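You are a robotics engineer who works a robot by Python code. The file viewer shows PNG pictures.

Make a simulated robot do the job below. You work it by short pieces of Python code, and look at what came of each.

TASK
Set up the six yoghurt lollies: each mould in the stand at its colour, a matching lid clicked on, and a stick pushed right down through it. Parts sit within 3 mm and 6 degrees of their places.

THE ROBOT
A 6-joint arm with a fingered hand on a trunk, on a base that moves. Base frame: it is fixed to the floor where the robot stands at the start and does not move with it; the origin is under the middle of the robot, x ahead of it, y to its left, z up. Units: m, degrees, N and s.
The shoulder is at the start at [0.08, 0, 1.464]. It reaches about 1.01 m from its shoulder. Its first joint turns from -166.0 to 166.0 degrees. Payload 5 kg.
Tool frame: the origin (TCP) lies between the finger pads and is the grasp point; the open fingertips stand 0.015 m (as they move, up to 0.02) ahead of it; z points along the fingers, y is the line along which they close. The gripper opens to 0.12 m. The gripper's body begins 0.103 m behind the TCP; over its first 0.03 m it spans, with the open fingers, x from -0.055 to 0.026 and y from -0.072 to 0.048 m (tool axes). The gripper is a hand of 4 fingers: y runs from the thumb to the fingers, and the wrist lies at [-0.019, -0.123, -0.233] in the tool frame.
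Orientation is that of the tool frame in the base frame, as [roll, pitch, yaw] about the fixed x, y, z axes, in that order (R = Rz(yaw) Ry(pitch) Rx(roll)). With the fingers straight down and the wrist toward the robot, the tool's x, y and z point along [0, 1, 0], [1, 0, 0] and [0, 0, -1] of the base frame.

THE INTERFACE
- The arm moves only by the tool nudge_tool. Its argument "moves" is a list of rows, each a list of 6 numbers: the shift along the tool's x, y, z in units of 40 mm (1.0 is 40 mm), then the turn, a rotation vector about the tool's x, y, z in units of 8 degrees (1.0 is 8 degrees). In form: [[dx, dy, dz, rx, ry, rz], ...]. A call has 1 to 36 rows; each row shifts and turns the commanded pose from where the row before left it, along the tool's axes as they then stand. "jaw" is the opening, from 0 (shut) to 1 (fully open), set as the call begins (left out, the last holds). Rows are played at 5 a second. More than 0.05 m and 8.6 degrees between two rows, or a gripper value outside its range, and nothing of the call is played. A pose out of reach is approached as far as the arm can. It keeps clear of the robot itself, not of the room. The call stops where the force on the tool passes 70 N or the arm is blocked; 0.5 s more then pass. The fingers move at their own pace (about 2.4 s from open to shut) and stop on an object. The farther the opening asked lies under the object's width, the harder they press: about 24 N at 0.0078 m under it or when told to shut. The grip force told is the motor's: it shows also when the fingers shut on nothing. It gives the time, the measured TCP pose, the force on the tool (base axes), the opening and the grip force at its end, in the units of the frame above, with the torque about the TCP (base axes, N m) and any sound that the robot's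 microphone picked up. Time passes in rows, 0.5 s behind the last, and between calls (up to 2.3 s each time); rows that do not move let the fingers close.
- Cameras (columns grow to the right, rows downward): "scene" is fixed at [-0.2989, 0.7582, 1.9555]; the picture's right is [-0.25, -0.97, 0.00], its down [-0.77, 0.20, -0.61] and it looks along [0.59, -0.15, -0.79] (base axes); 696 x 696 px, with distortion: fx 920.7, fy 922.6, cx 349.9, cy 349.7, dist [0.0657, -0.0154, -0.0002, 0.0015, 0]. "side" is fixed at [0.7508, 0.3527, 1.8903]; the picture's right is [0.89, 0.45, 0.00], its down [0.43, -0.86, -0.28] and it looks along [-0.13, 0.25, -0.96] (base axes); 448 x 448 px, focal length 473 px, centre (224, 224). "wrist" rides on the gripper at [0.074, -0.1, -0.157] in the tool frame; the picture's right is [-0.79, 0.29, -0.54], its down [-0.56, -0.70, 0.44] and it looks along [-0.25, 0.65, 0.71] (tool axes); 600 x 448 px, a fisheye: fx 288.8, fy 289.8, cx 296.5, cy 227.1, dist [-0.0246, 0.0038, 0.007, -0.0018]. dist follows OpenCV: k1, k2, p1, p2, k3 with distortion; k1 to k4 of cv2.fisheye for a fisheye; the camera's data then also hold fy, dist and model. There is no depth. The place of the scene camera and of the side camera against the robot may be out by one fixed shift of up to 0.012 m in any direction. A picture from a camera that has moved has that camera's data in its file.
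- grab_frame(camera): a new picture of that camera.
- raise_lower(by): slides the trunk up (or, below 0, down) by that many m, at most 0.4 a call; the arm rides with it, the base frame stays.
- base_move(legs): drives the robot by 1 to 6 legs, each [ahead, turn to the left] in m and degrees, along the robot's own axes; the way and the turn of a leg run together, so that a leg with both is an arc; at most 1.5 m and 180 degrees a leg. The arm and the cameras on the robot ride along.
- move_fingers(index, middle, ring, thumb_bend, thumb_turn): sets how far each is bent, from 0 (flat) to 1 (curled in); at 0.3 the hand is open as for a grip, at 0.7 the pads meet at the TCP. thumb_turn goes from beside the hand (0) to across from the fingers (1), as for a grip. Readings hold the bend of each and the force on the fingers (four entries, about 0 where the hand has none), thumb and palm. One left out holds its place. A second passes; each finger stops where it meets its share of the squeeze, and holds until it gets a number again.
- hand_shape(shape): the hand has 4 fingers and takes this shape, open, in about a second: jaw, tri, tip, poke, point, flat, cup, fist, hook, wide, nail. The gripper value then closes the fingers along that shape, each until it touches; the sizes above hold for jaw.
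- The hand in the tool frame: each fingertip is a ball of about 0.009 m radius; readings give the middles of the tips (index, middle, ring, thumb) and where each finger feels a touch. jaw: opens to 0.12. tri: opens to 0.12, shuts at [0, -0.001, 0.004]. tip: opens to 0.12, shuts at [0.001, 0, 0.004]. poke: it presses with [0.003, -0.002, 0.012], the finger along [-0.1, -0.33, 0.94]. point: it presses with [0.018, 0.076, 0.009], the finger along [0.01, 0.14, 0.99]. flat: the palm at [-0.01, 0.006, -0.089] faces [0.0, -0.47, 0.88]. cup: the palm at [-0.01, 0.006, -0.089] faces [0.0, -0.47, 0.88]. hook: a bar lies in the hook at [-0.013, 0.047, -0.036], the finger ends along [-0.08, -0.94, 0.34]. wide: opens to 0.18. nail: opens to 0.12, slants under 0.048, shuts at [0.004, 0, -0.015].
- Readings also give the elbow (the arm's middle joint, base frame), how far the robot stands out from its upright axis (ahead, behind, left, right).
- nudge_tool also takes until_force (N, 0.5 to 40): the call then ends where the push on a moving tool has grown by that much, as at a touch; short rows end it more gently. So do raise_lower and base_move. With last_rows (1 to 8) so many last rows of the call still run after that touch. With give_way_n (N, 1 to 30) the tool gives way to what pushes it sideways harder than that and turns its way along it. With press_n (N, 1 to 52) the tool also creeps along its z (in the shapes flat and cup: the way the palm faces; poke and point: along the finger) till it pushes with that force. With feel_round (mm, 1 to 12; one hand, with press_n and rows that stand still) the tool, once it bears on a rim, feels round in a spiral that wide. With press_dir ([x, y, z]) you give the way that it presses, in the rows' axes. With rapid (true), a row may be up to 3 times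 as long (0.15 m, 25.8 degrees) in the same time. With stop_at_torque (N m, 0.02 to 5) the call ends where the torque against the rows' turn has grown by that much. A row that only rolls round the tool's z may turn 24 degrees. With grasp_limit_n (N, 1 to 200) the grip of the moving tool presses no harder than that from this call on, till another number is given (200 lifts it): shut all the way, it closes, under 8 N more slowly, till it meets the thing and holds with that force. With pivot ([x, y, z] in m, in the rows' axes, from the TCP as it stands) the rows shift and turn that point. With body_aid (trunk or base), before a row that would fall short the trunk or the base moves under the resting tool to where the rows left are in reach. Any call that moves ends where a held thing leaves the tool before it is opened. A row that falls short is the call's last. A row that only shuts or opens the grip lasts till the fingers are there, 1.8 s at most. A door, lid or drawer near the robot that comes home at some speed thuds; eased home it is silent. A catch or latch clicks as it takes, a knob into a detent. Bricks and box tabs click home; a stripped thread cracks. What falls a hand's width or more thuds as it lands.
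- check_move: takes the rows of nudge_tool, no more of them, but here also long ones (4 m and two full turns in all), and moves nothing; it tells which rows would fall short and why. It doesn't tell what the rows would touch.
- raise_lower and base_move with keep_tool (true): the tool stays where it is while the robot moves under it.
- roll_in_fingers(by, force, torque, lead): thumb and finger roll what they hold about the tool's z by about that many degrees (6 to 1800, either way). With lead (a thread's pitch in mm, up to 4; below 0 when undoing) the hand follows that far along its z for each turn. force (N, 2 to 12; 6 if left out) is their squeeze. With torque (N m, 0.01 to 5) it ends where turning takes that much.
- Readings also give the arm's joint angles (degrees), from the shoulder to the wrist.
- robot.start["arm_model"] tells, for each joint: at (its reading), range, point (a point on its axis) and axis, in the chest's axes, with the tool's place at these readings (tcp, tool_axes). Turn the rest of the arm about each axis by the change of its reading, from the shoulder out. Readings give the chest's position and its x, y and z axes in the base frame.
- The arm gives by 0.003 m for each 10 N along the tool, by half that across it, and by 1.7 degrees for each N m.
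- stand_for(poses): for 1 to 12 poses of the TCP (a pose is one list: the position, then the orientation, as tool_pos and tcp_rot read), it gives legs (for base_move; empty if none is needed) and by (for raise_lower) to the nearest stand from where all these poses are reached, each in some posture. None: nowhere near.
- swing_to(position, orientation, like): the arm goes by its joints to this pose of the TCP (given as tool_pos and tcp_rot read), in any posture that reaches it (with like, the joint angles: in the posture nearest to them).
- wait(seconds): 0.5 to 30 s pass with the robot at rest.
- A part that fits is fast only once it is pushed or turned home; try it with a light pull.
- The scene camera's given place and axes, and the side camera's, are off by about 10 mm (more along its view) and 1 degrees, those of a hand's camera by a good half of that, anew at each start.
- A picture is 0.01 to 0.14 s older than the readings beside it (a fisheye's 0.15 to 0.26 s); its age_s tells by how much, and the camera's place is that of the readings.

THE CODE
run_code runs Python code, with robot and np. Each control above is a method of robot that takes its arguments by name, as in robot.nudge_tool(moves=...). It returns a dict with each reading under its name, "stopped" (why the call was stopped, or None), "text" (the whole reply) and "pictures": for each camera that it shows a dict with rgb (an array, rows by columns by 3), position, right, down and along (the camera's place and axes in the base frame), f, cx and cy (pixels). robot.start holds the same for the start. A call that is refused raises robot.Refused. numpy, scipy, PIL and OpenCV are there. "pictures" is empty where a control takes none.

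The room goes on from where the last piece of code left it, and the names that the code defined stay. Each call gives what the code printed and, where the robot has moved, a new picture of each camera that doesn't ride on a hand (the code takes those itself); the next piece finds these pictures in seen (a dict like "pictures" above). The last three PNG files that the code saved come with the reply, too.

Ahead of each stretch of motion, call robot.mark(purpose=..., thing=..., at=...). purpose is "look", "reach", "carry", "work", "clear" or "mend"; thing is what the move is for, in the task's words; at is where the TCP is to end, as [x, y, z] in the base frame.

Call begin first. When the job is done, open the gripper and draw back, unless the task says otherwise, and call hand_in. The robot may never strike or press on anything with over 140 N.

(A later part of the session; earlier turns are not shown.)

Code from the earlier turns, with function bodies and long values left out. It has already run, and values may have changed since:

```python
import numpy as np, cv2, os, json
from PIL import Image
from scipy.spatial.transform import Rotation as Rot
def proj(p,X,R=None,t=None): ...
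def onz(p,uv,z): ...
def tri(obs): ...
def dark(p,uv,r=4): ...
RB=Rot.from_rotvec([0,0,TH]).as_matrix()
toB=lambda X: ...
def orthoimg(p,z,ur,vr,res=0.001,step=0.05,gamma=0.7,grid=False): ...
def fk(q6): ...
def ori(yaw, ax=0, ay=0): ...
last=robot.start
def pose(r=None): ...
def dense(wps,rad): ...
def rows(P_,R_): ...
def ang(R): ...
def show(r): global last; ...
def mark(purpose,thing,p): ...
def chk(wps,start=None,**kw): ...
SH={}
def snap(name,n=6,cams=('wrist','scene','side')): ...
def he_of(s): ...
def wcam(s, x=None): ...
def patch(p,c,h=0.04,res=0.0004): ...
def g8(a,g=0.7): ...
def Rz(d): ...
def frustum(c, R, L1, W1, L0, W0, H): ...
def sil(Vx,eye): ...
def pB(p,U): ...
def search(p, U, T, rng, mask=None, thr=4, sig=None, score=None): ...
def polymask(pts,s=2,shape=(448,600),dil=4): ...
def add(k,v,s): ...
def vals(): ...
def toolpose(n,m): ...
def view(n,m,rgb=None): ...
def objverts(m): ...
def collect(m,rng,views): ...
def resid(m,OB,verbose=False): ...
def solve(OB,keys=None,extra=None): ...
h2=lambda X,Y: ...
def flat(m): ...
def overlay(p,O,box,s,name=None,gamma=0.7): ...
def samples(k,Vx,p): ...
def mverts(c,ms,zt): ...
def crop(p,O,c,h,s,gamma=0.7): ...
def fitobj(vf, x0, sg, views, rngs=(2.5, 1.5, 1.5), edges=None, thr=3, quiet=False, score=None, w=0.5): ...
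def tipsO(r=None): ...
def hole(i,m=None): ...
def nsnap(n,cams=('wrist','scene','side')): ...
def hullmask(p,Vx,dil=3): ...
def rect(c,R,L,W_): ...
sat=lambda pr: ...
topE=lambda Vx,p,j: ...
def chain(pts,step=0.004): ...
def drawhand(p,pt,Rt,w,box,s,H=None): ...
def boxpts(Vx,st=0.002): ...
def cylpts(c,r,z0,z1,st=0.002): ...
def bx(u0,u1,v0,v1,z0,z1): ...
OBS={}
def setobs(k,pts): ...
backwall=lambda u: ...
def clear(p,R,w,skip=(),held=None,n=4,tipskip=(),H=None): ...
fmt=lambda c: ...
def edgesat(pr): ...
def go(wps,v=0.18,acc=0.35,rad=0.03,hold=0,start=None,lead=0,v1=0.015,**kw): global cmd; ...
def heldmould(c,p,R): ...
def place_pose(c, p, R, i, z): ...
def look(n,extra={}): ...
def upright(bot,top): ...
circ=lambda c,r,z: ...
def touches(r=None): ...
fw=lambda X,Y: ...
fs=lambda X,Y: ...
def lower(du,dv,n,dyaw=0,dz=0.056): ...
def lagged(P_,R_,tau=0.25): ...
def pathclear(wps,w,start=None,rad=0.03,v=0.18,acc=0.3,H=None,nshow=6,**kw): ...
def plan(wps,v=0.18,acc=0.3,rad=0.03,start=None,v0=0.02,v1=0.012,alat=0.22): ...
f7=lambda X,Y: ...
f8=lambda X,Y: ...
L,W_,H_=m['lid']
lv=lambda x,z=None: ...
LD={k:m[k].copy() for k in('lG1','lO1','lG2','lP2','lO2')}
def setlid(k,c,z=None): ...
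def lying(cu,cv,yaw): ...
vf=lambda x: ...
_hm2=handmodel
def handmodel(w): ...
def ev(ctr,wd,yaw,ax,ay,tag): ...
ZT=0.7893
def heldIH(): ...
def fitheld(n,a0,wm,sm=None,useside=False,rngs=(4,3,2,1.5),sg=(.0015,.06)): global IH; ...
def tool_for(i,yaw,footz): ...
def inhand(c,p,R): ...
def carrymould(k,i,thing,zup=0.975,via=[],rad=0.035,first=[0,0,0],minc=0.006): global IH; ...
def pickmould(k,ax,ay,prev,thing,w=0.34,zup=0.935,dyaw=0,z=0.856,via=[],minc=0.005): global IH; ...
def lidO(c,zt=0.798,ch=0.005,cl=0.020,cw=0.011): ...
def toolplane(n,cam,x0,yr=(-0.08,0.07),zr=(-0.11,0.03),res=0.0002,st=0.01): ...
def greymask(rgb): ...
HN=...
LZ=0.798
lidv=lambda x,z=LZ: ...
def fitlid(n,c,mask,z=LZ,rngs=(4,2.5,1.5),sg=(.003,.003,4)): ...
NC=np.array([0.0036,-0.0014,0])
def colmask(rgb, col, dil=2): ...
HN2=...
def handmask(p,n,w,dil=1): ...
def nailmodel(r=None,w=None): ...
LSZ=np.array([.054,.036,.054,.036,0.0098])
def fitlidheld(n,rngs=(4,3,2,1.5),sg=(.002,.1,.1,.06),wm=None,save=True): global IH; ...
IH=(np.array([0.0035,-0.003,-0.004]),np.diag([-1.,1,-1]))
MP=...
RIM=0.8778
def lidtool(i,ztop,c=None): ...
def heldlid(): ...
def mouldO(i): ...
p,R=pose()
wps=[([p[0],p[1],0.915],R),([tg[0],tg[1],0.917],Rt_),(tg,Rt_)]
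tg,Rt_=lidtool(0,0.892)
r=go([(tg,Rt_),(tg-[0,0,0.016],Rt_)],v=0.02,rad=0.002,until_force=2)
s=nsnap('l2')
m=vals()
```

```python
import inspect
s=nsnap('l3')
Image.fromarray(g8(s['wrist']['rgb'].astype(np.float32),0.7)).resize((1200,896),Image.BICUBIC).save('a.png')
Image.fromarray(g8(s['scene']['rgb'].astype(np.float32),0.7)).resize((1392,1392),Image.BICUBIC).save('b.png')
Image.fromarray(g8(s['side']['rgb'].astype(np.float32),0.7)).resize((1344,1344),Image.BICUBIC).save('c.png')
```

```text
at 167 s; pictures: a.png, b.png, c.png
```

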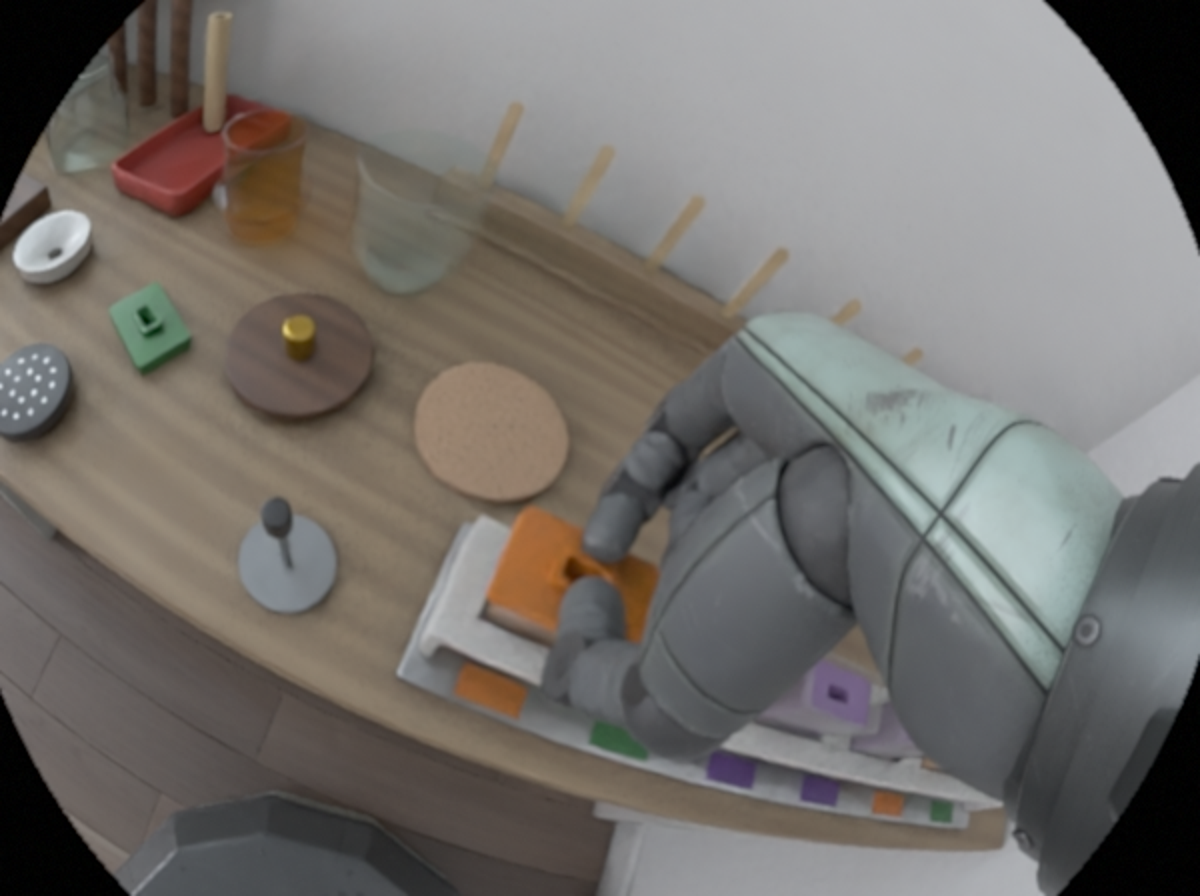

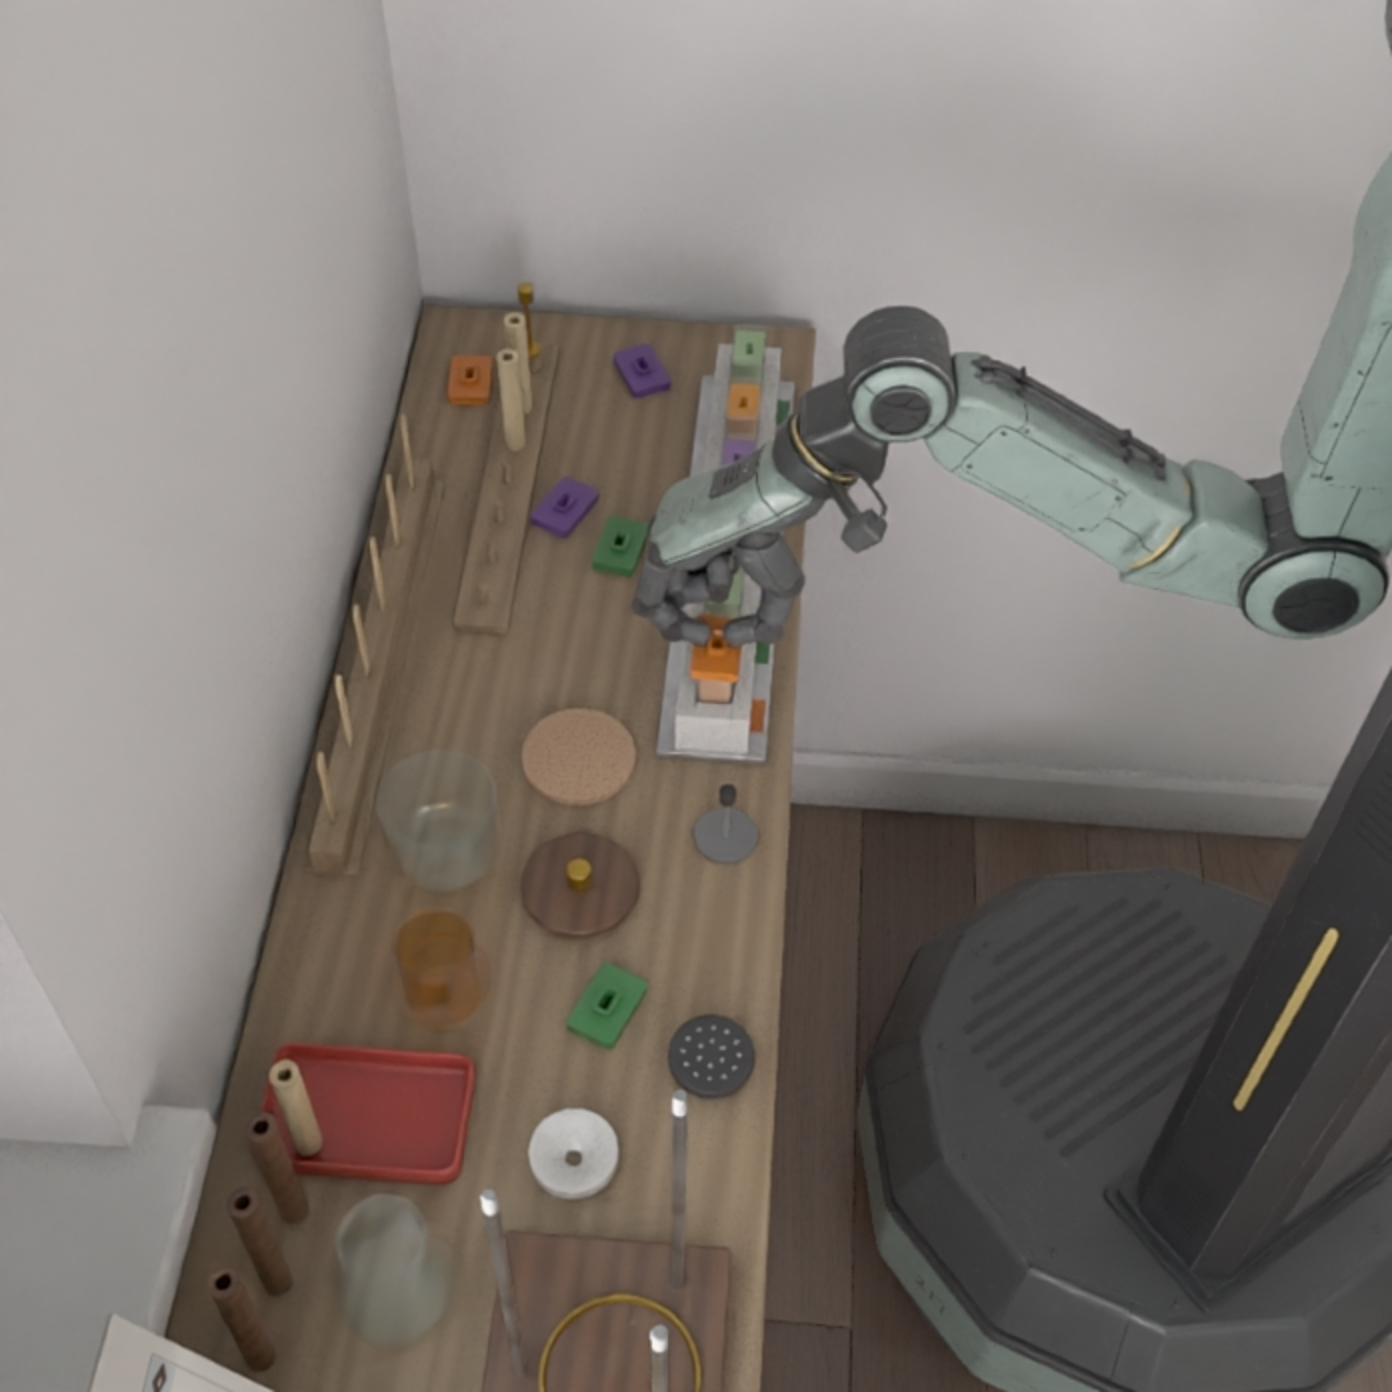

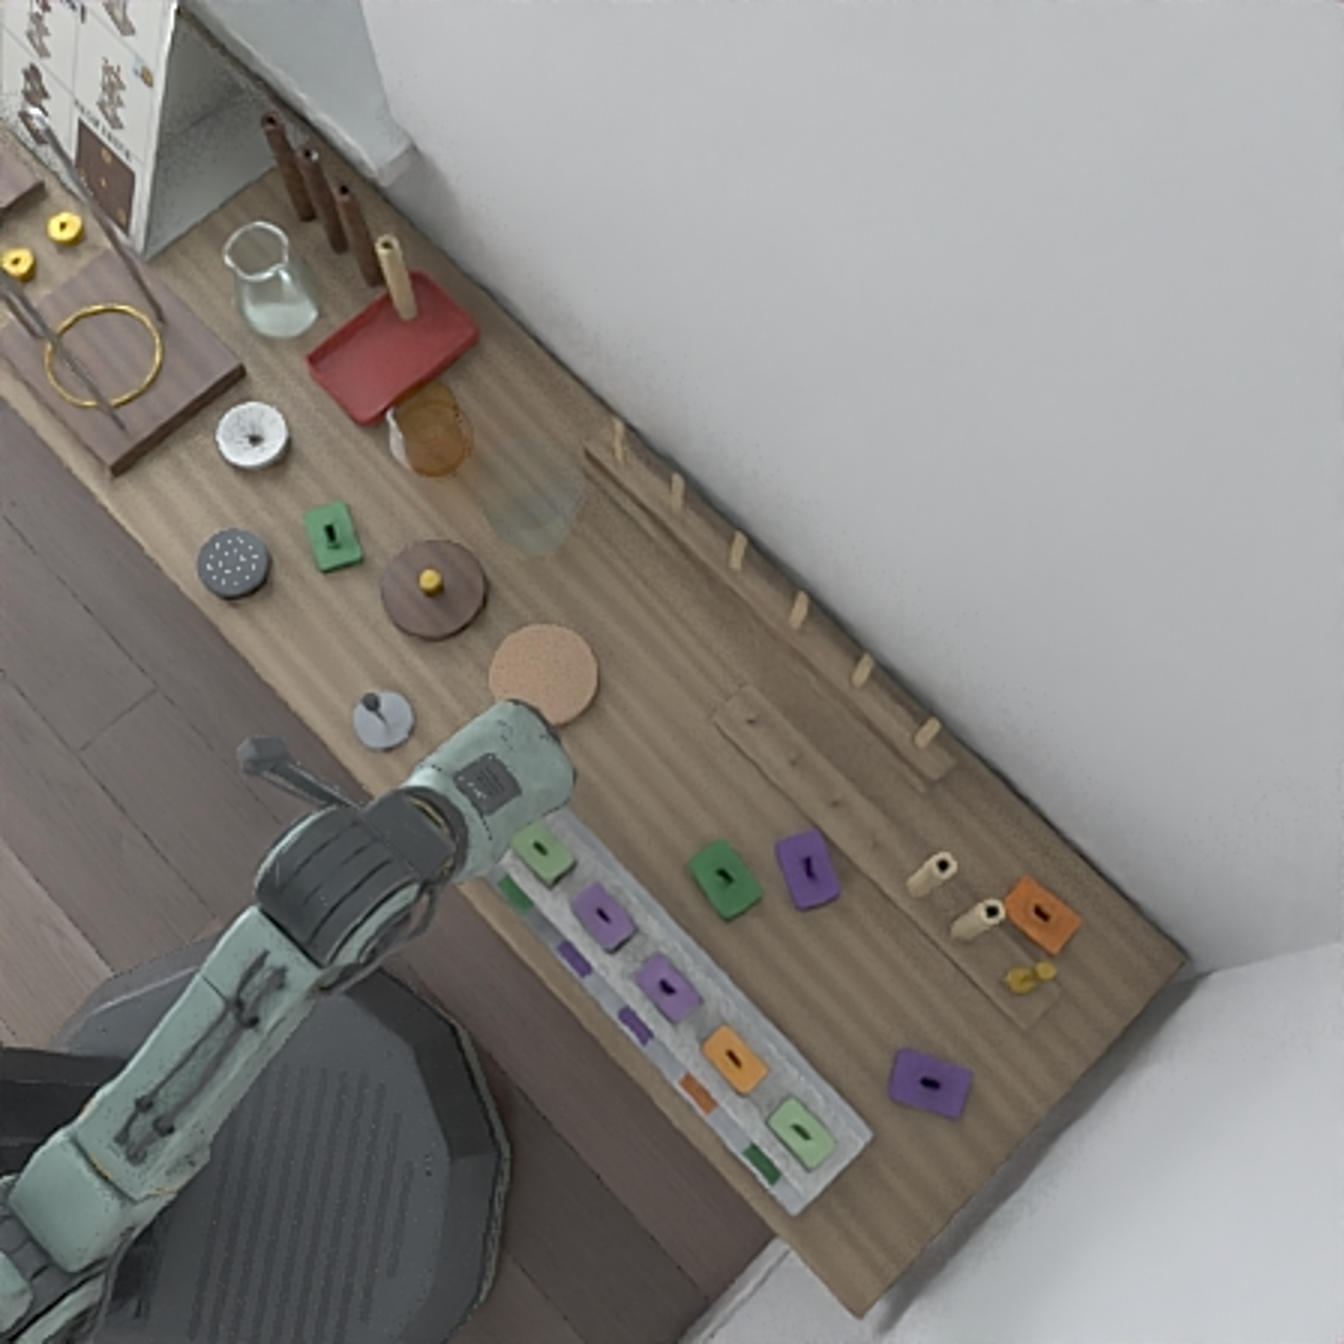

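```python
p,R=pose();mark('work','orange lid',p-[0,0,0.002])
dn=[float(a) for a in R.T@[0,0,-1.]]
r=show(robot.nudge_tool(moves=[[0]*6]*4,press_n=7,press_dir=dn))
nsnap('l4');fitlidheld('l4');print(r['fingertips'][0],r['fingertips'][3],r['touch'])
```

```text
t 168.1 p [0.3427 0.6615 0.8755] yaw,zu,zv [86.6 -9.1 -2.4] F [1.7 0.6 7.2] w 0.0073 gf 4.7 ff [6.9, 0.0, 0.0, 0.1, 7.5, 0.0] stop None
   | mean force: [0.73, -0.01, 4.82]
   | touch: [[0.0001, 0.0035, -0.0085], -, -, [0.0005, -0.0102, -0.0083]]
   | joints allow a turn about the tool's z of: [60.0, -90.0]
  fit [ 0.0004  0.0003 -0.0008  0.0407 -0.0159  0.0086] sd [0.0002 0.0002 0.0003 0.0184 0.0122 0.0079] n 69 med 0.21
top centre [0.34   0.6576 0.8811] normal [-0.001  0.065  0.998] yaw -1.0 in tool [ 0.0041 -0.0032 -0.0041] [ 1.  -9.2 -2.4]
[0.0062, 0.0112, -0.0151] [0.0026, -0.0173, -0.0161] [[0.0001, 0.0035, -0.0085], None, None, [0.0005, -0.0102, -0.0083]]
at 168 s; pictures: scene, side, a.png
```

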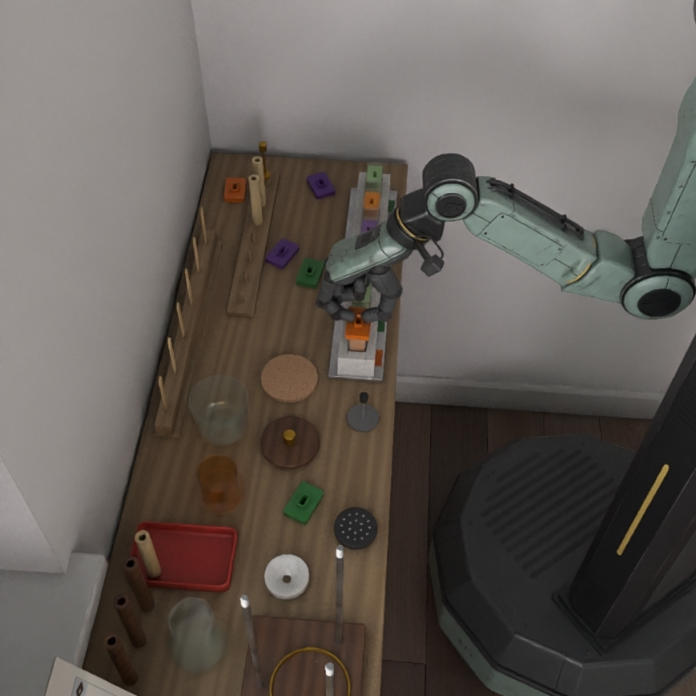

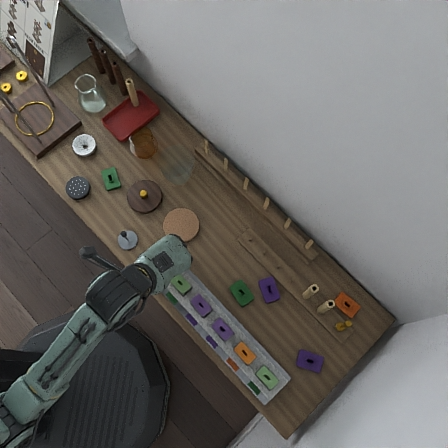

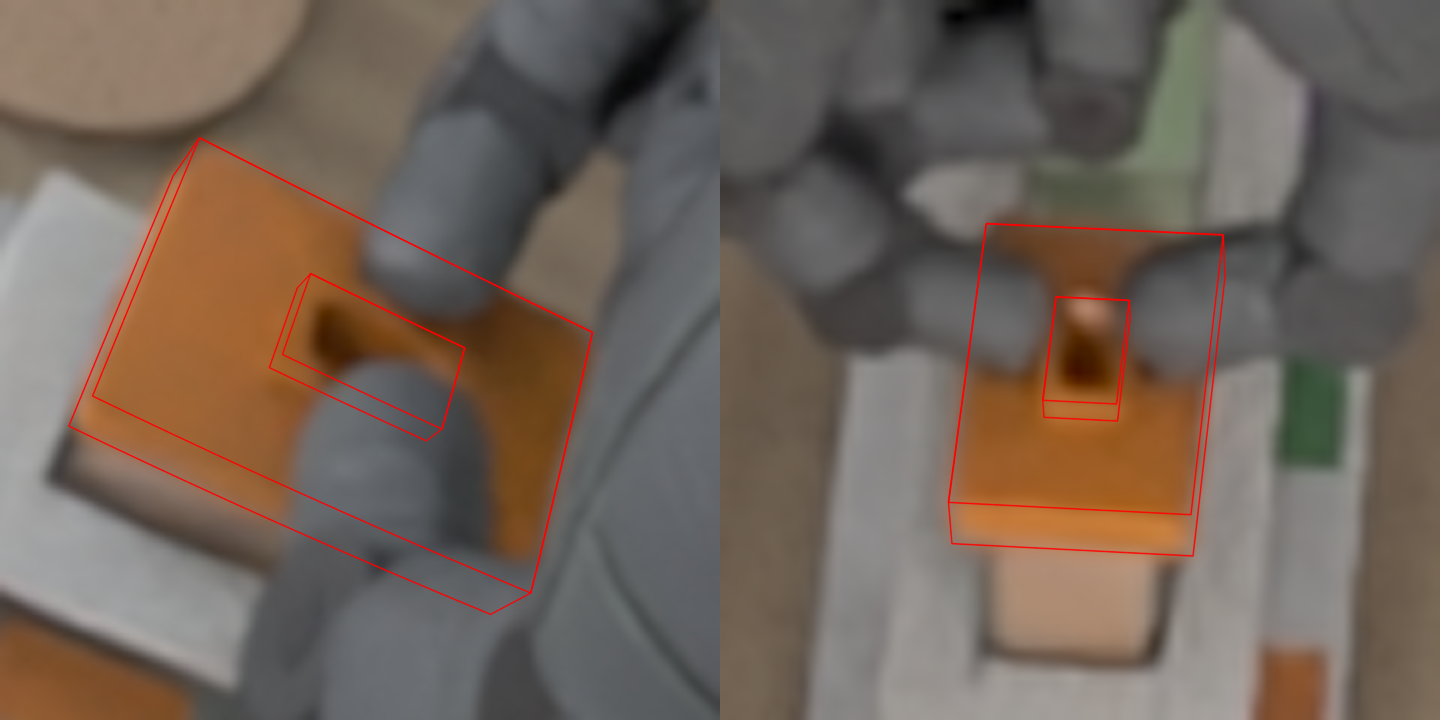

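```python
p,R=pose();tg=np.array([p[0]-0.0008,p[1]-0.0003,0.8815]);mark('work','orange lid',tg)
r=go([(tg,R)],v=0.015,hold=4)
nsnap('l5');fitlidheld('l5')
```

```text
t 169.6 p [0.3424 0.6596 0.8785] yaw,zu,zv [86.5 -9.1 -2.8] F [ 0.5  0.4 -1.7] w 0.0064 gf 5.0 ff [4.0, 0.1, 0.1, 0.0, 4.2, 0.0] stop None
   | mean force: [-0.2, -0.02, -0.87]
   | touch: [[-0.0004, 0.0036, -0.0071], -, -, [-0.0008, -0.0105, -0.0076]]
   | joints allow a turn about the tool's z of: [50.0, -80.0]
   rows 7 err mm [ 0.5 -1.6 -3. ] deg [0.38 0.01 0.1 ] q [-51.5, -5.9, 0.0, 128.9, 4.4, -88.5, 9.3]
  fit [-0.0005 -0.0003  0.0019 -0.0945  0.005  -0.0179] sd [0.0002 0.0002 0.0003 0.0244 0.0132 0.0093] n 71 med 0.28
top centre [0.3387 0.6562 0.8827] normal [-0.001 -0.025  1.   ] yaw -0.8 in tool [ 0.0035 -0.0035 -0.0022] [-4.5 -9.  -3. ]
at 170 s; pictures: scene, side, a.png
```

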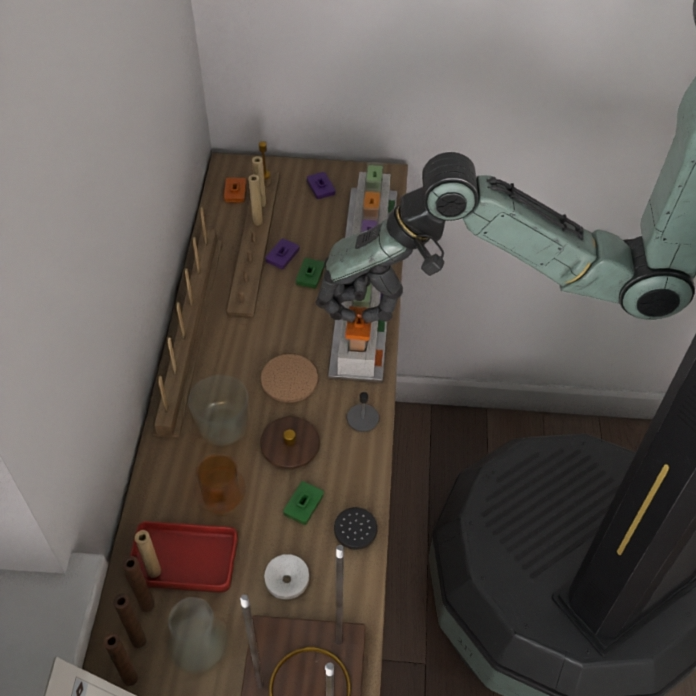

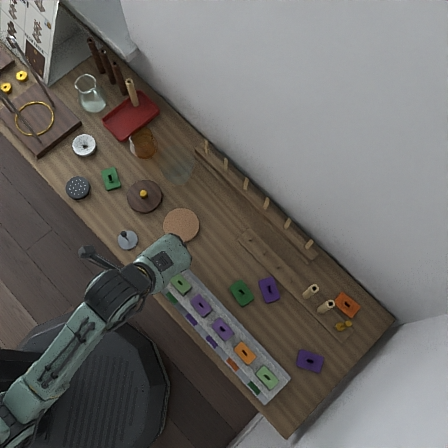

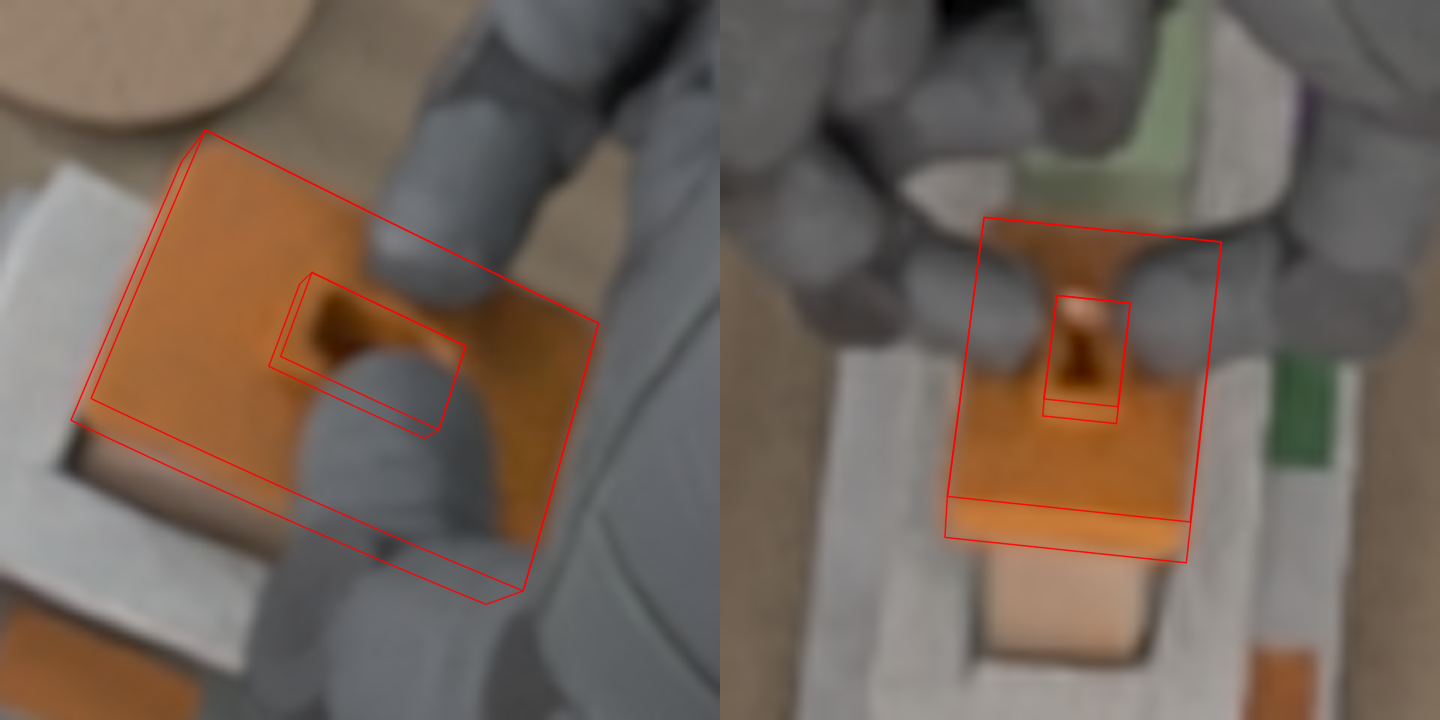

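```python
setlid('lO1',MP[0],0.882-0.0)
print(H_,LZ,LSZ,NC)
for k in OBS: print(k,OBS[k].mins.round(3),OBS[k].maxes.round(3))
def lidgrip(c,z=0.785,dyaw=0,ax=0,ay=0):
    Rg=ori(c[2]+90+dyaw,ax,ay);return np.array([c[0],c[1],z])-Rg@NC,Rg
p,R=pose()
g,Rg=lidgrip(LD['lG1']);hv=g.copy();hv[2]=0.835
HNo=nailmodel(w=0.018)
wps=[(p+[0,0,0.035],R),(np.array([hv[0]+0.02,hv[1],0.915]),Rg),(hv,Rg)]
pathclear(wps,0.018,H=HNo,rad=0.04,skip=('lO1','mO1'));chk(wps,rad=0.04)
print(fmt(clear(np.array([g[0],g[1],0.794]),Rg,0.018,H=HNo,skip=('lG1',),n=6)))
```

```text
0.010591067439504378 0.798 [0.054  0.036  0.054  0.036  0.0098] [ 0.0036 -0.0014  0.    ]
mG1 [0.384 0.643 0.797] [0.43  0.671 0.879]
mO1 [0.316 0.643 0.797] [0.362 0.671 0.879]
mP1 [0.52  0.643 0.797] [0.566 0.671 0.879]
mP2 [0.452 0.643 0.797] [0.498 0.671 0.879]
mG2 [0.656 0.644 0.797] [0.702 0.672 0.879]
lG1 [0.047 0.685 0.787] [0.11  0.739 0.804]
lO1 [0.312 0.638 0.871] [0.366 0.674 0.889]
lG2 [0.479 0.728 0.787] [0.539 0.773 0.804]
lP1 [0.517 0.776 0.787] [0.581 0.832 0.804]
lP2 [0.692 0.727 0.787] [0.756 0.784 0.804]
lO2 [0.668 0.888 0.787] [0.725 0.929 0.804]
stand [0.297 0.615 0.786] [0.723 0.7   0.838]
tube1 [0.608 0.847 0.788] [0.626 0.865 0.896]
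tube2 [0.654 0.847 0.787] [0.672 0.865 0.895]
tube3 [-0.05   0.886  0.786] [-0.031  0.905  0.894]
brown1 [-0.096  0.886  0.787] [-0.077  0.905  0.919]
brown2 [-0.142  0.886  0.786] [-0.123  0.905  0.918]
brown3 [-0.188  0.885  0.787] [-0.169  0.904  0.919]
gold [0.709 0.847 0.787] [0.727 0.865 0.884]
bknob [0.205 0.616 0.787] [0.255 0.666 0.851]
stick1 [0.197 0.925 0.81 ] [0.207 0.929 0.897]
stick2 [0.264 0.926 0.81 ] [0.274 0.93  0.897]
stick3 [0.333 0.927 0.81 ] [0.343 0.931 0.897]
stick4 [0.401 0.928 0.81 ] [0.411 0.932 0.897]
stick5 [0.469 0.929 0.81 ] [0.479 0.933 0.897]
stick6 [0.538 0.929 0.81 ] [0.548 0.933 0.897]
rack [0.166 0.908 0.786] [0.574 0.952 0.812]
board [0.408 0.834 0.787] [0.755 0.877 0.815]
rod1 [-0.12   0.64   0.787] [-0.11   0.65   1.073]
rod2 [-0.182  0.73   0.787] [-0.172  0.74   1.073]
rod3 [-0.241  0.638  0.787] [-0.231  0.648  1.073]
rodbase [-0.26   0.612  0.786] [-0.092  0.76   0.808]
glass [0.145 0.803 0.788] [0.231 0.889 0.866]
amber [0.046 0.794 0.788] [0.114 0.862 0.86 ]
jug [-0.163  0.787  0.786] [-0.087  0.863  0.88 ]
tray [-0.062  0.795  0.786] [0.03  0.935 0.803]
wood [0.13  0.699 0.787] [0.218 0.787 0.817]
disc [0.015 0.607 0.787] [0.075 0.667 0.801]
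fun [-0.065  0.691  0.786] [-0.005  0.751  0.806]
cork [0.246 0.715 0.786] [0.334 0.803 0.796]
mO2 [0.588 0.643 0.797] [0.634 0.671 0.879]
rows 15 path clearance: ring/mG1 27 index/amber 33 itip/lG1 39 thumb/disc 41 thumb/table 56 itip/wood 65
15 every row is in reach
fingertips at the last pose, as now bent (base frame): [[0.322, 0.655, 0.851], [0.325, 0.633, 0.903], [0.339, 0.616, 0.912], [0.305, 0.632, 0.852]]
thumb/disc 3 ttip/disc 3 thumb/table 11 index/table 15 index/amber 24 ring/wood 31
at 170 s; pictures: scene, side
```

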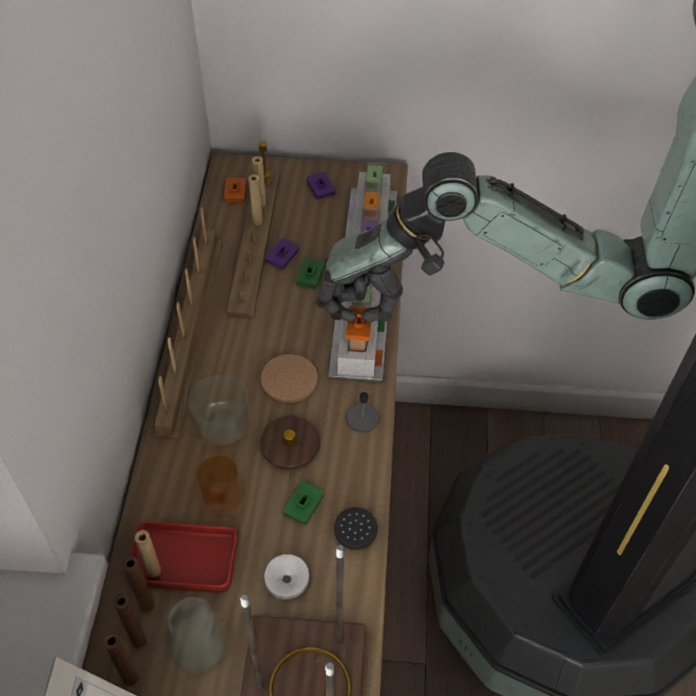

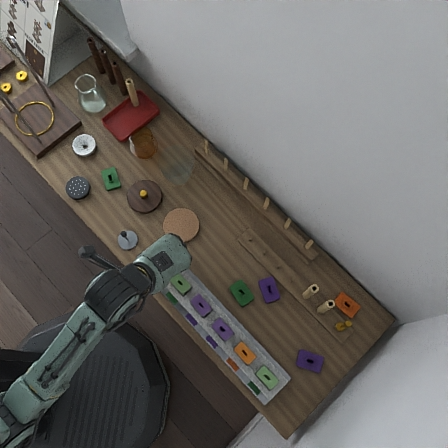

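```python
def release(thing,dz=0.001):
    p,R=pose();mark('clear',thing,p-[0,0,dz])
    return show(robot.nudge_tool(moves=[list(map(float,np.r_[R.T@[0,0,-dz]/0.04,0,0,0])),[0]*6],jaw=0.15))
r=release('orange lid');print(r['fingertips'][0],r['fingertips'][3])
p,R=pose()
if r['grip_width']>0.014:
    wps=[(p+[0,0,0.035],R),(np.array([hv[0]+0.02,hv[1],0.915]),Rg),(hv,Rg)]
    mark('reach','green lid',[g[0],g[1],0.794]);go(wps,rad=0.04,hold=1)
    s=nsnap('l6');c=fitlid('l6',LD['lG1'],HN)
    pw=view('l6',vals());O=lidO(c);O.update(tipsO())
    Image.fromarray(np.hstack([crop(pw,O,[c[0],c[1],0.798],100,4),crop(view('scene',vals(),s['scene']['rgb']),O,[c[0],c[1],0.798],50,8)])).save('a.png')
```

```text
t 170.5 p [0.3416 0.66   0.878 ] yaw,zu,zv [86.5 -9.1 -2.8] F [-0.6 -0.1 -0.6] w 0.0128 gf 0.0 ff [0.0, 0.0, 0.0, 0.1, 0.0, 0.0] stop None
   | joints allow a turn about the tool's z of: [50.0, -80.0]
[0.0044, 0.0148, -0.0142] [0.0026, -0.0192, -0.0161]
at 170 s; pictures: scene, side
```

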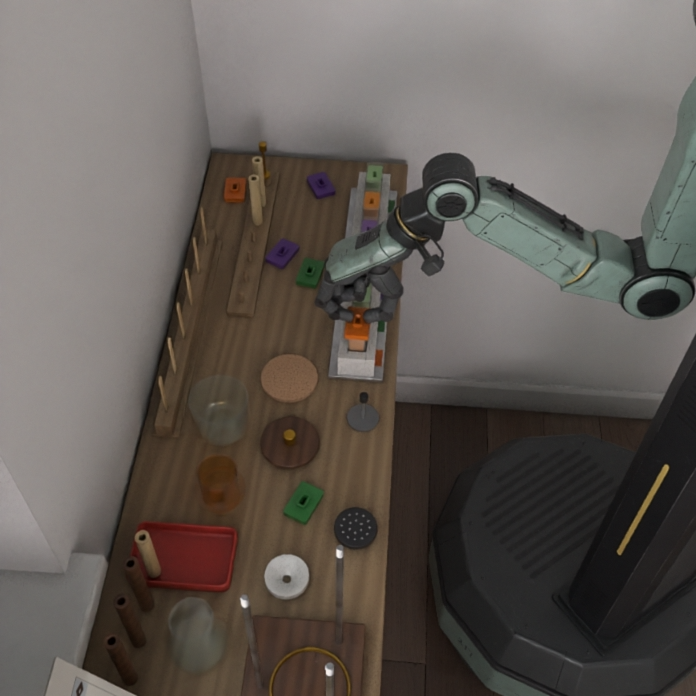

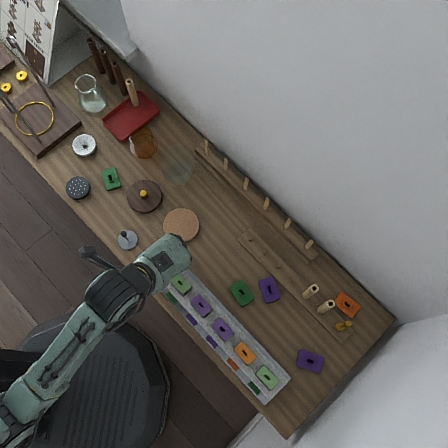

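```python
def hoverlook(n,k):
    s=nsnap(n);c=fitlid(n,LD[k],HN)
    pw=view(n,vals());O=lidO(c);O.update(tipsO())
    Image.fromarray(np.hstack([crop(pw,O,[c[0],c[1],0.798],100,4),crop(view('scene',vals(),s['scene']['rgb']),O,[c[0],c[1],0.798],50,8)])).save('a.png');return c
p,R=pose()
wps=[(p+[0,0,0.035],R),(np.array([hv[0]+0.02,hv[1],0.915]),Rg),(hv,Rg)]
mark('reach','green lid',[g[0],g[1],0.794]);r=go(wps,rad=0.04,hold=1);print(r['fingertips'][0],r['fingertips'][3])
c=hoverlook('l6','lG1')
```

```text
t 173.9 p [0.0833 0.7118 0.8359] yaw,zu,zv [67.1  0.1 -0.3] F [ 0.2 -0.2  0.1] w 0.0178 gf 0.2 ff [0.0, 0.0, 0.0, 0.1, 0.0, 0.0] stop None
   | joints allow a turn about the tool's z of: [50.0, -230.0]
   rows 16 err mm [0.8 0.1 0.9] deg [ 0.2  -0.2   0.16] q [-95.0, 17.1, 0.0, 92.4, -33.9, -93.1, 60.8]
[0.0043, 0.0182, -0.0131] [0.0026, -0.0192, -0.0161]
  fit [  0.0757   0.7099 -23.7715] sd [0.0001 0.0001 0.4242] n 64 med 0.48
at 174 s; pictures: scene, side, a.png
```

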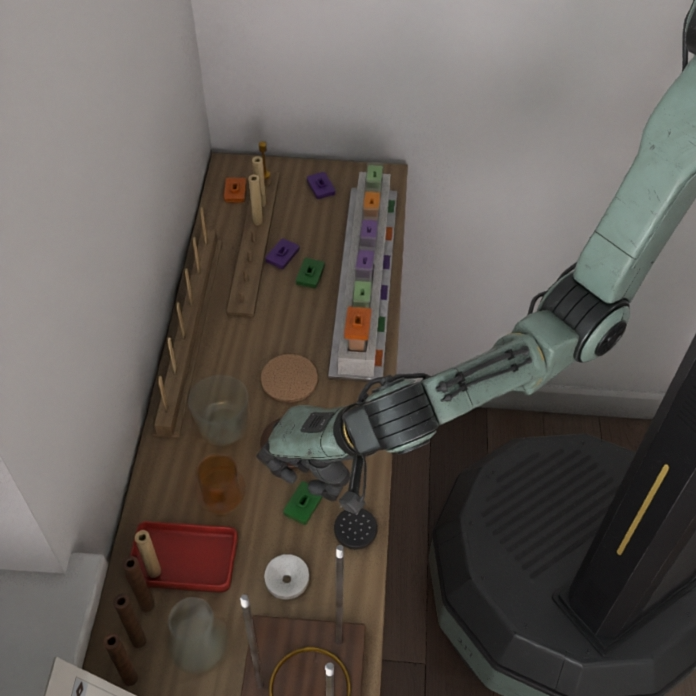

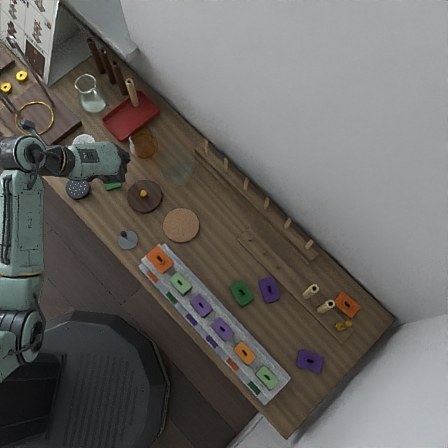

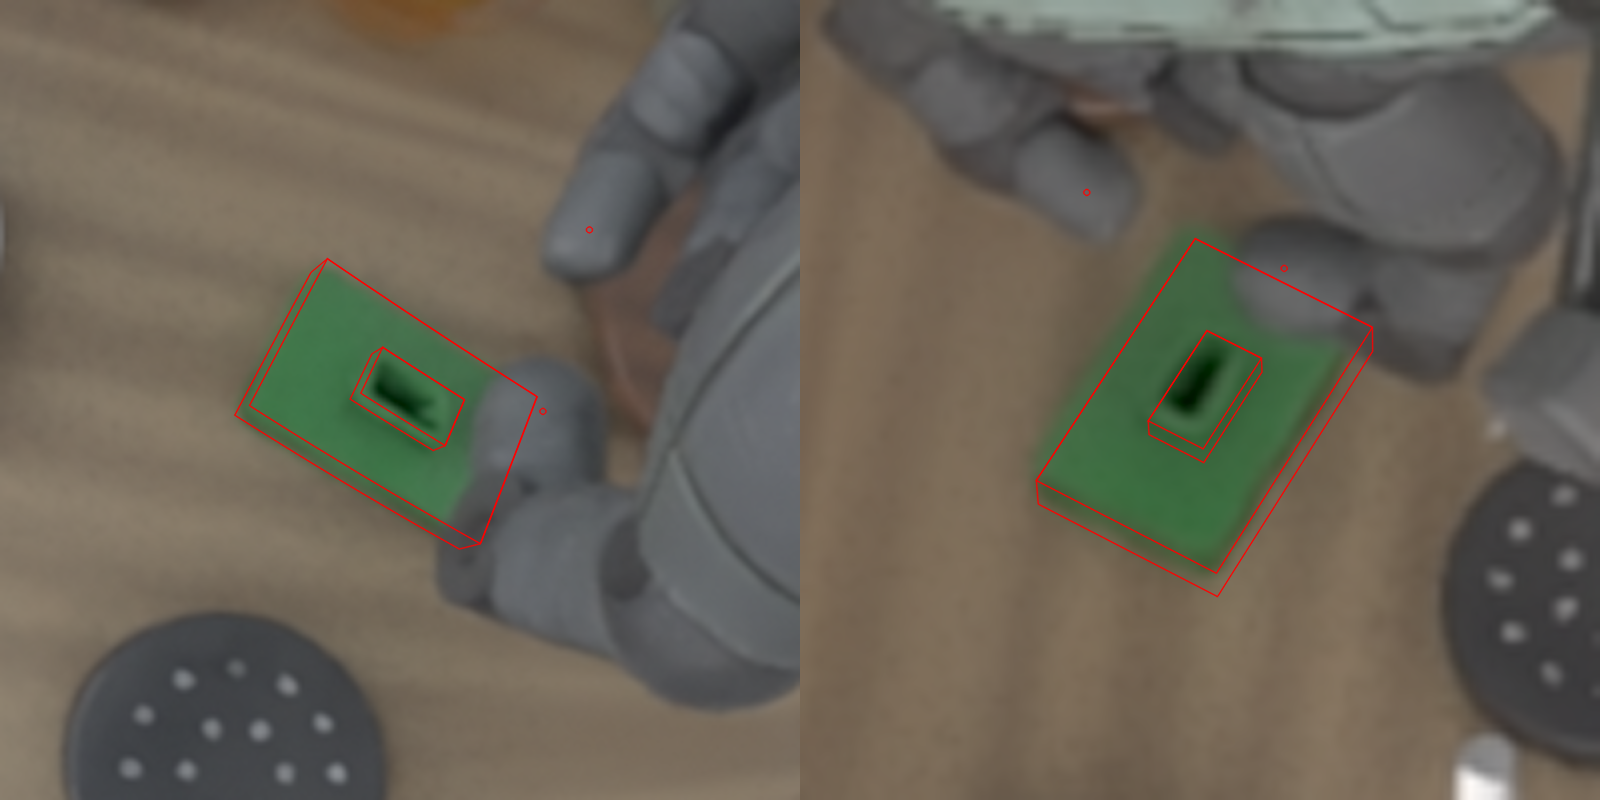

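```python
s=nsnap('l7');print(s['pose'][0].round(4),pose()[0].round(4))
c=fitlid('l7',LD['lG1'],HN)
pw=view('l7',vals());ps=view('scene',vals(),s['scene']['rgb'])
f4=lambda x:[lidv(x[:3],x[3])]
x=fitobj(f4,[*c,0.798],[.004,.004,4,.005],[(pw,HN)],rngs=(3,2,1.5))
x=fitobj(f4,[*c,0.798],[.004,.004,4,.005],[(pw,HN),(ps,handmask(ps,'l7',0))],rngs=(3,2,1.5))
x2=fitobj(f4,[*LD['lG1'],0.798],[.004,.004,4,.0001],[(ps,handmask(ps,'l7',0))],rngs=(3,2,1.5))
O=lidO(x[:3],x[3]);O.update(tipsO())
Image.fromarray(np.hstack([crop(pw,O,[c[0],c[1],0.798],60,6),crop(ps,O,[c[0],c[1],0.798],36,10)])).save('a.png')
```

```text
[0.0833 0.7118 0.8359] [0.0833 0.7118 0.8359]
  fit [  0.0757   0.7099 -23.8788] sd [0.0001 0.0001 0.4098] n 65 med 0.49
  fit [  0.0777   0.7119 -23.2073   0.7921] sd [0.0003 0.0003 0.3456 0.0007] n 65 med 0.18
  fit [  0.0791   0.7134 -23.1954   0.7885] sd [0.0003 0.0002 0.3796 0.0007] n 96 med 0.45
  fit [  0.0786   0.7117 -23.4961   0.798 ] sd [0.0002 0.0002 0.6895 0.0001] n 39 med 0.21
at 174 s; pictures: a.png
```

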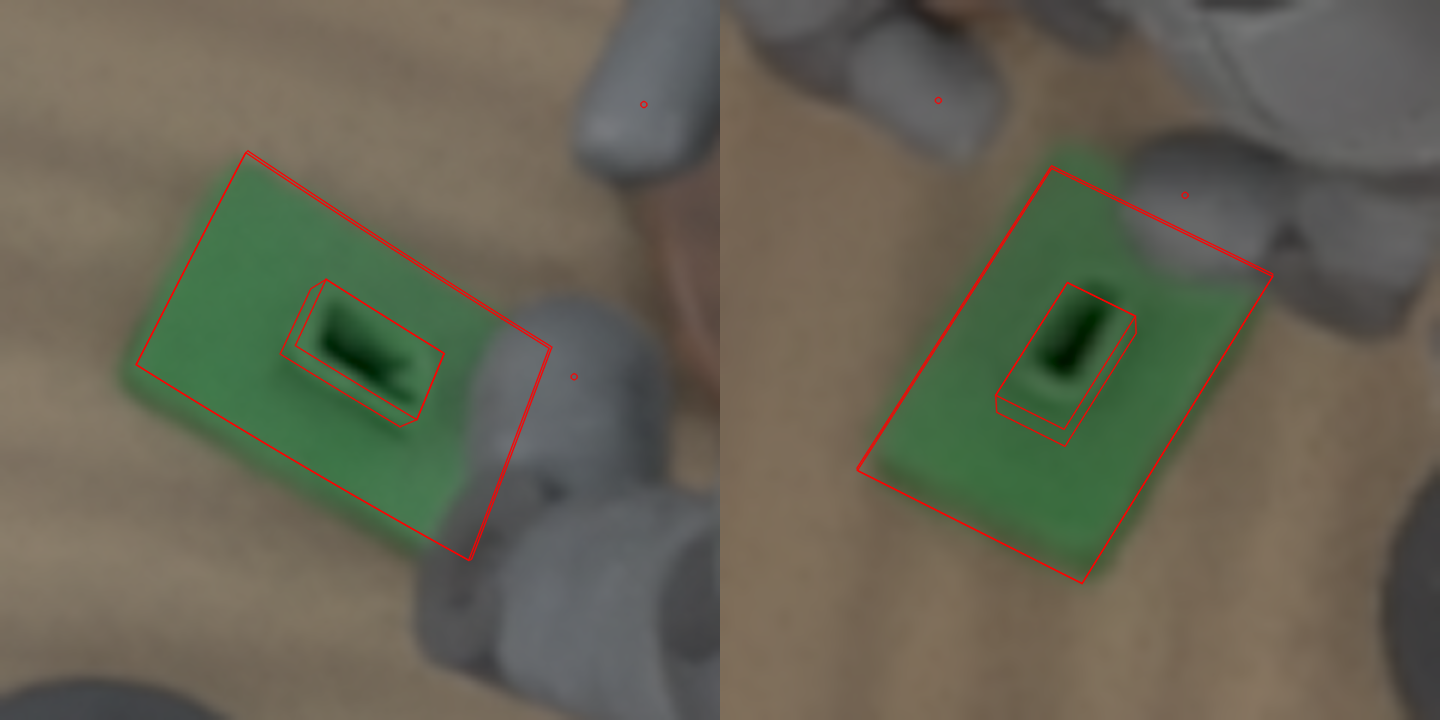

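```python
rigid=lambda x:[frustum(np.array([x[0],x[1],x[3]]),Rz(x[2]),*LSZ)]
x=fitobj(rigid,[*c,0.798],[.004,.004,4,.005],[(pw,HN)],rngs=(3,2,1.5))
x1=fitobj(rigid,[0.077,0.711,-23.4,0.796],[.004,.004,4,.005],[(pw,HN),(ps,handmask(ps,'l7',0))],rngs=(2,1.5,1.5))
a=dark(pw,pB(pw,[c[0],c[1],0.801])[0],r=7);b=dark(ps,pB(ps,[0.0786,0.7117,0.801])[0],r=4)
print(a,b,toB(tri([(pw,a),(ps,b)])),toB(onz(pw,a,0.8)[0]),toB(onz(ps,b,0.8)[0]))
O={'l':rigid(x1)[0],'c':frustum(np.array([x1[0],x1[1],x1[3]+.004]),Rz(x1[2]),.02,.011,.02,.011,.004)};O.update(tipsO())
Image.fromarray(np.hstack([crop(pw,O,[c[0],c[1],0.798],60,6),crop(ps,O,[c[0],c[1],0.798],36,10)])).save('a.png')
```

```text
fit [  0.0771   0.7114 -23.2321   0.7935] sd [0.0003 0.0003 0.3434 0.0007] n 65 med 0.19
  fit [  0.0785   0.7129 -23.144    0.7897] sd [0.0003 0.0003 0.384  0.0007] n 96 med 0.5
(np.float64(258.9180534556544), np.float64(301.0672942507877)) (np.float64(302.92038613096895), np.float64(500.7804570768933)) [0.0778311  0.71179945 0.79578967] [0.07375329 0.70992636 0.8       ] [0.07765651 0.71181918 0.8       ]
at 174 s; pictures: a.png
```

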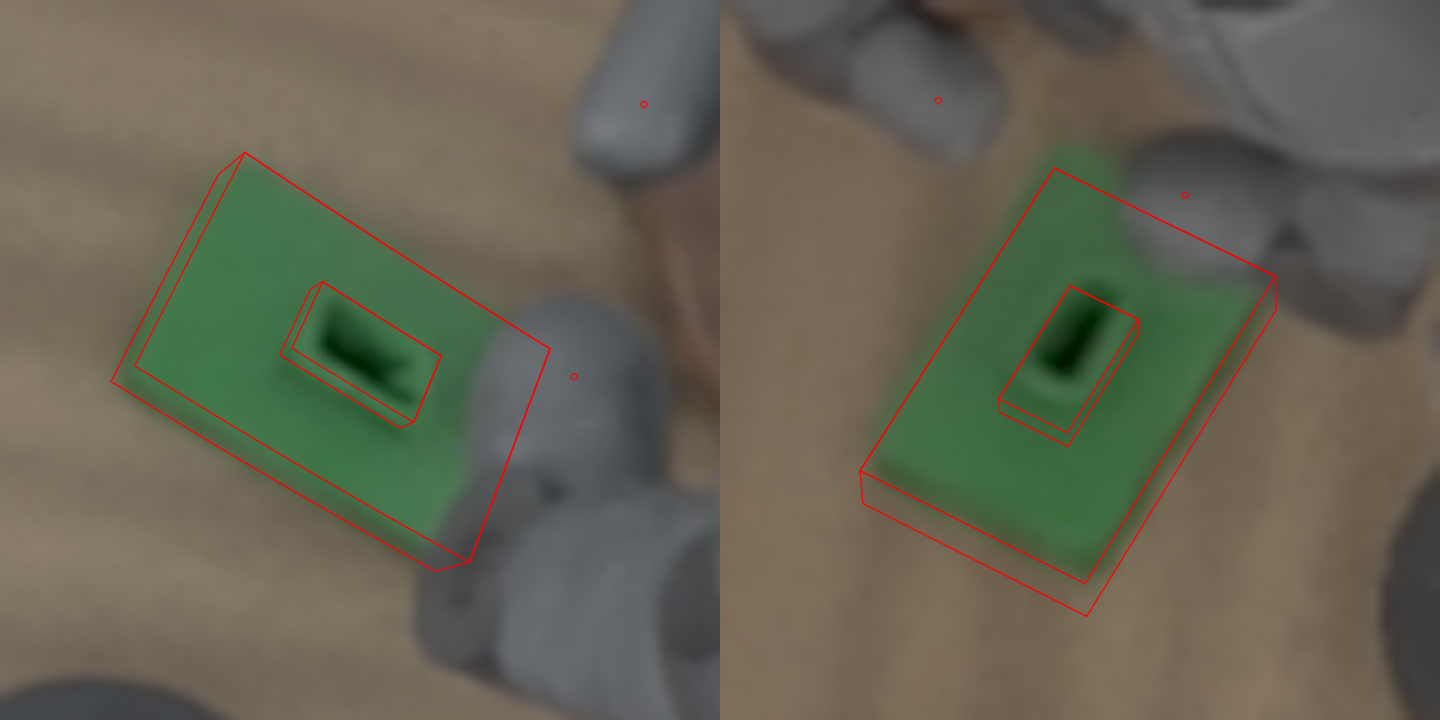

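```python
def circ(c,r,z,n=40):
    t=np.linspace(0,2*np.pi,n,endpoint=False);return np.c_[c[0]+r*np.cos(t),c[1]+r*np.sin(t),np.full(n,z)]
a=orthoimg(pw,0.794,(0.0,0.13),(0.595,0.745),res=0.0002,step=0.01,grid=False)
b=orthoimg(ps,0.798,(0.0,0.13),(0.595,0.745),res=0.0002,step=0.01,grid=False)
Image.fromarray(np.hstack([a,b])).save('a.png')
p0=view('scene',vals(),SH['l5']['scene']['rgb'])
Image.fromarray(np.hstack([crop(p0,{'a':circ([0.045,0.637],0.03,0.799),'b':circ([0.045,0.637],0.03,ZT)},[0.06,0.67,0.797],50,8),crop(view('l3',vals()),{},[0.06,0.67,0.797],50,8)])).save('b.png')
```

```text
at 174 s; pictures: a.png, b.png
```

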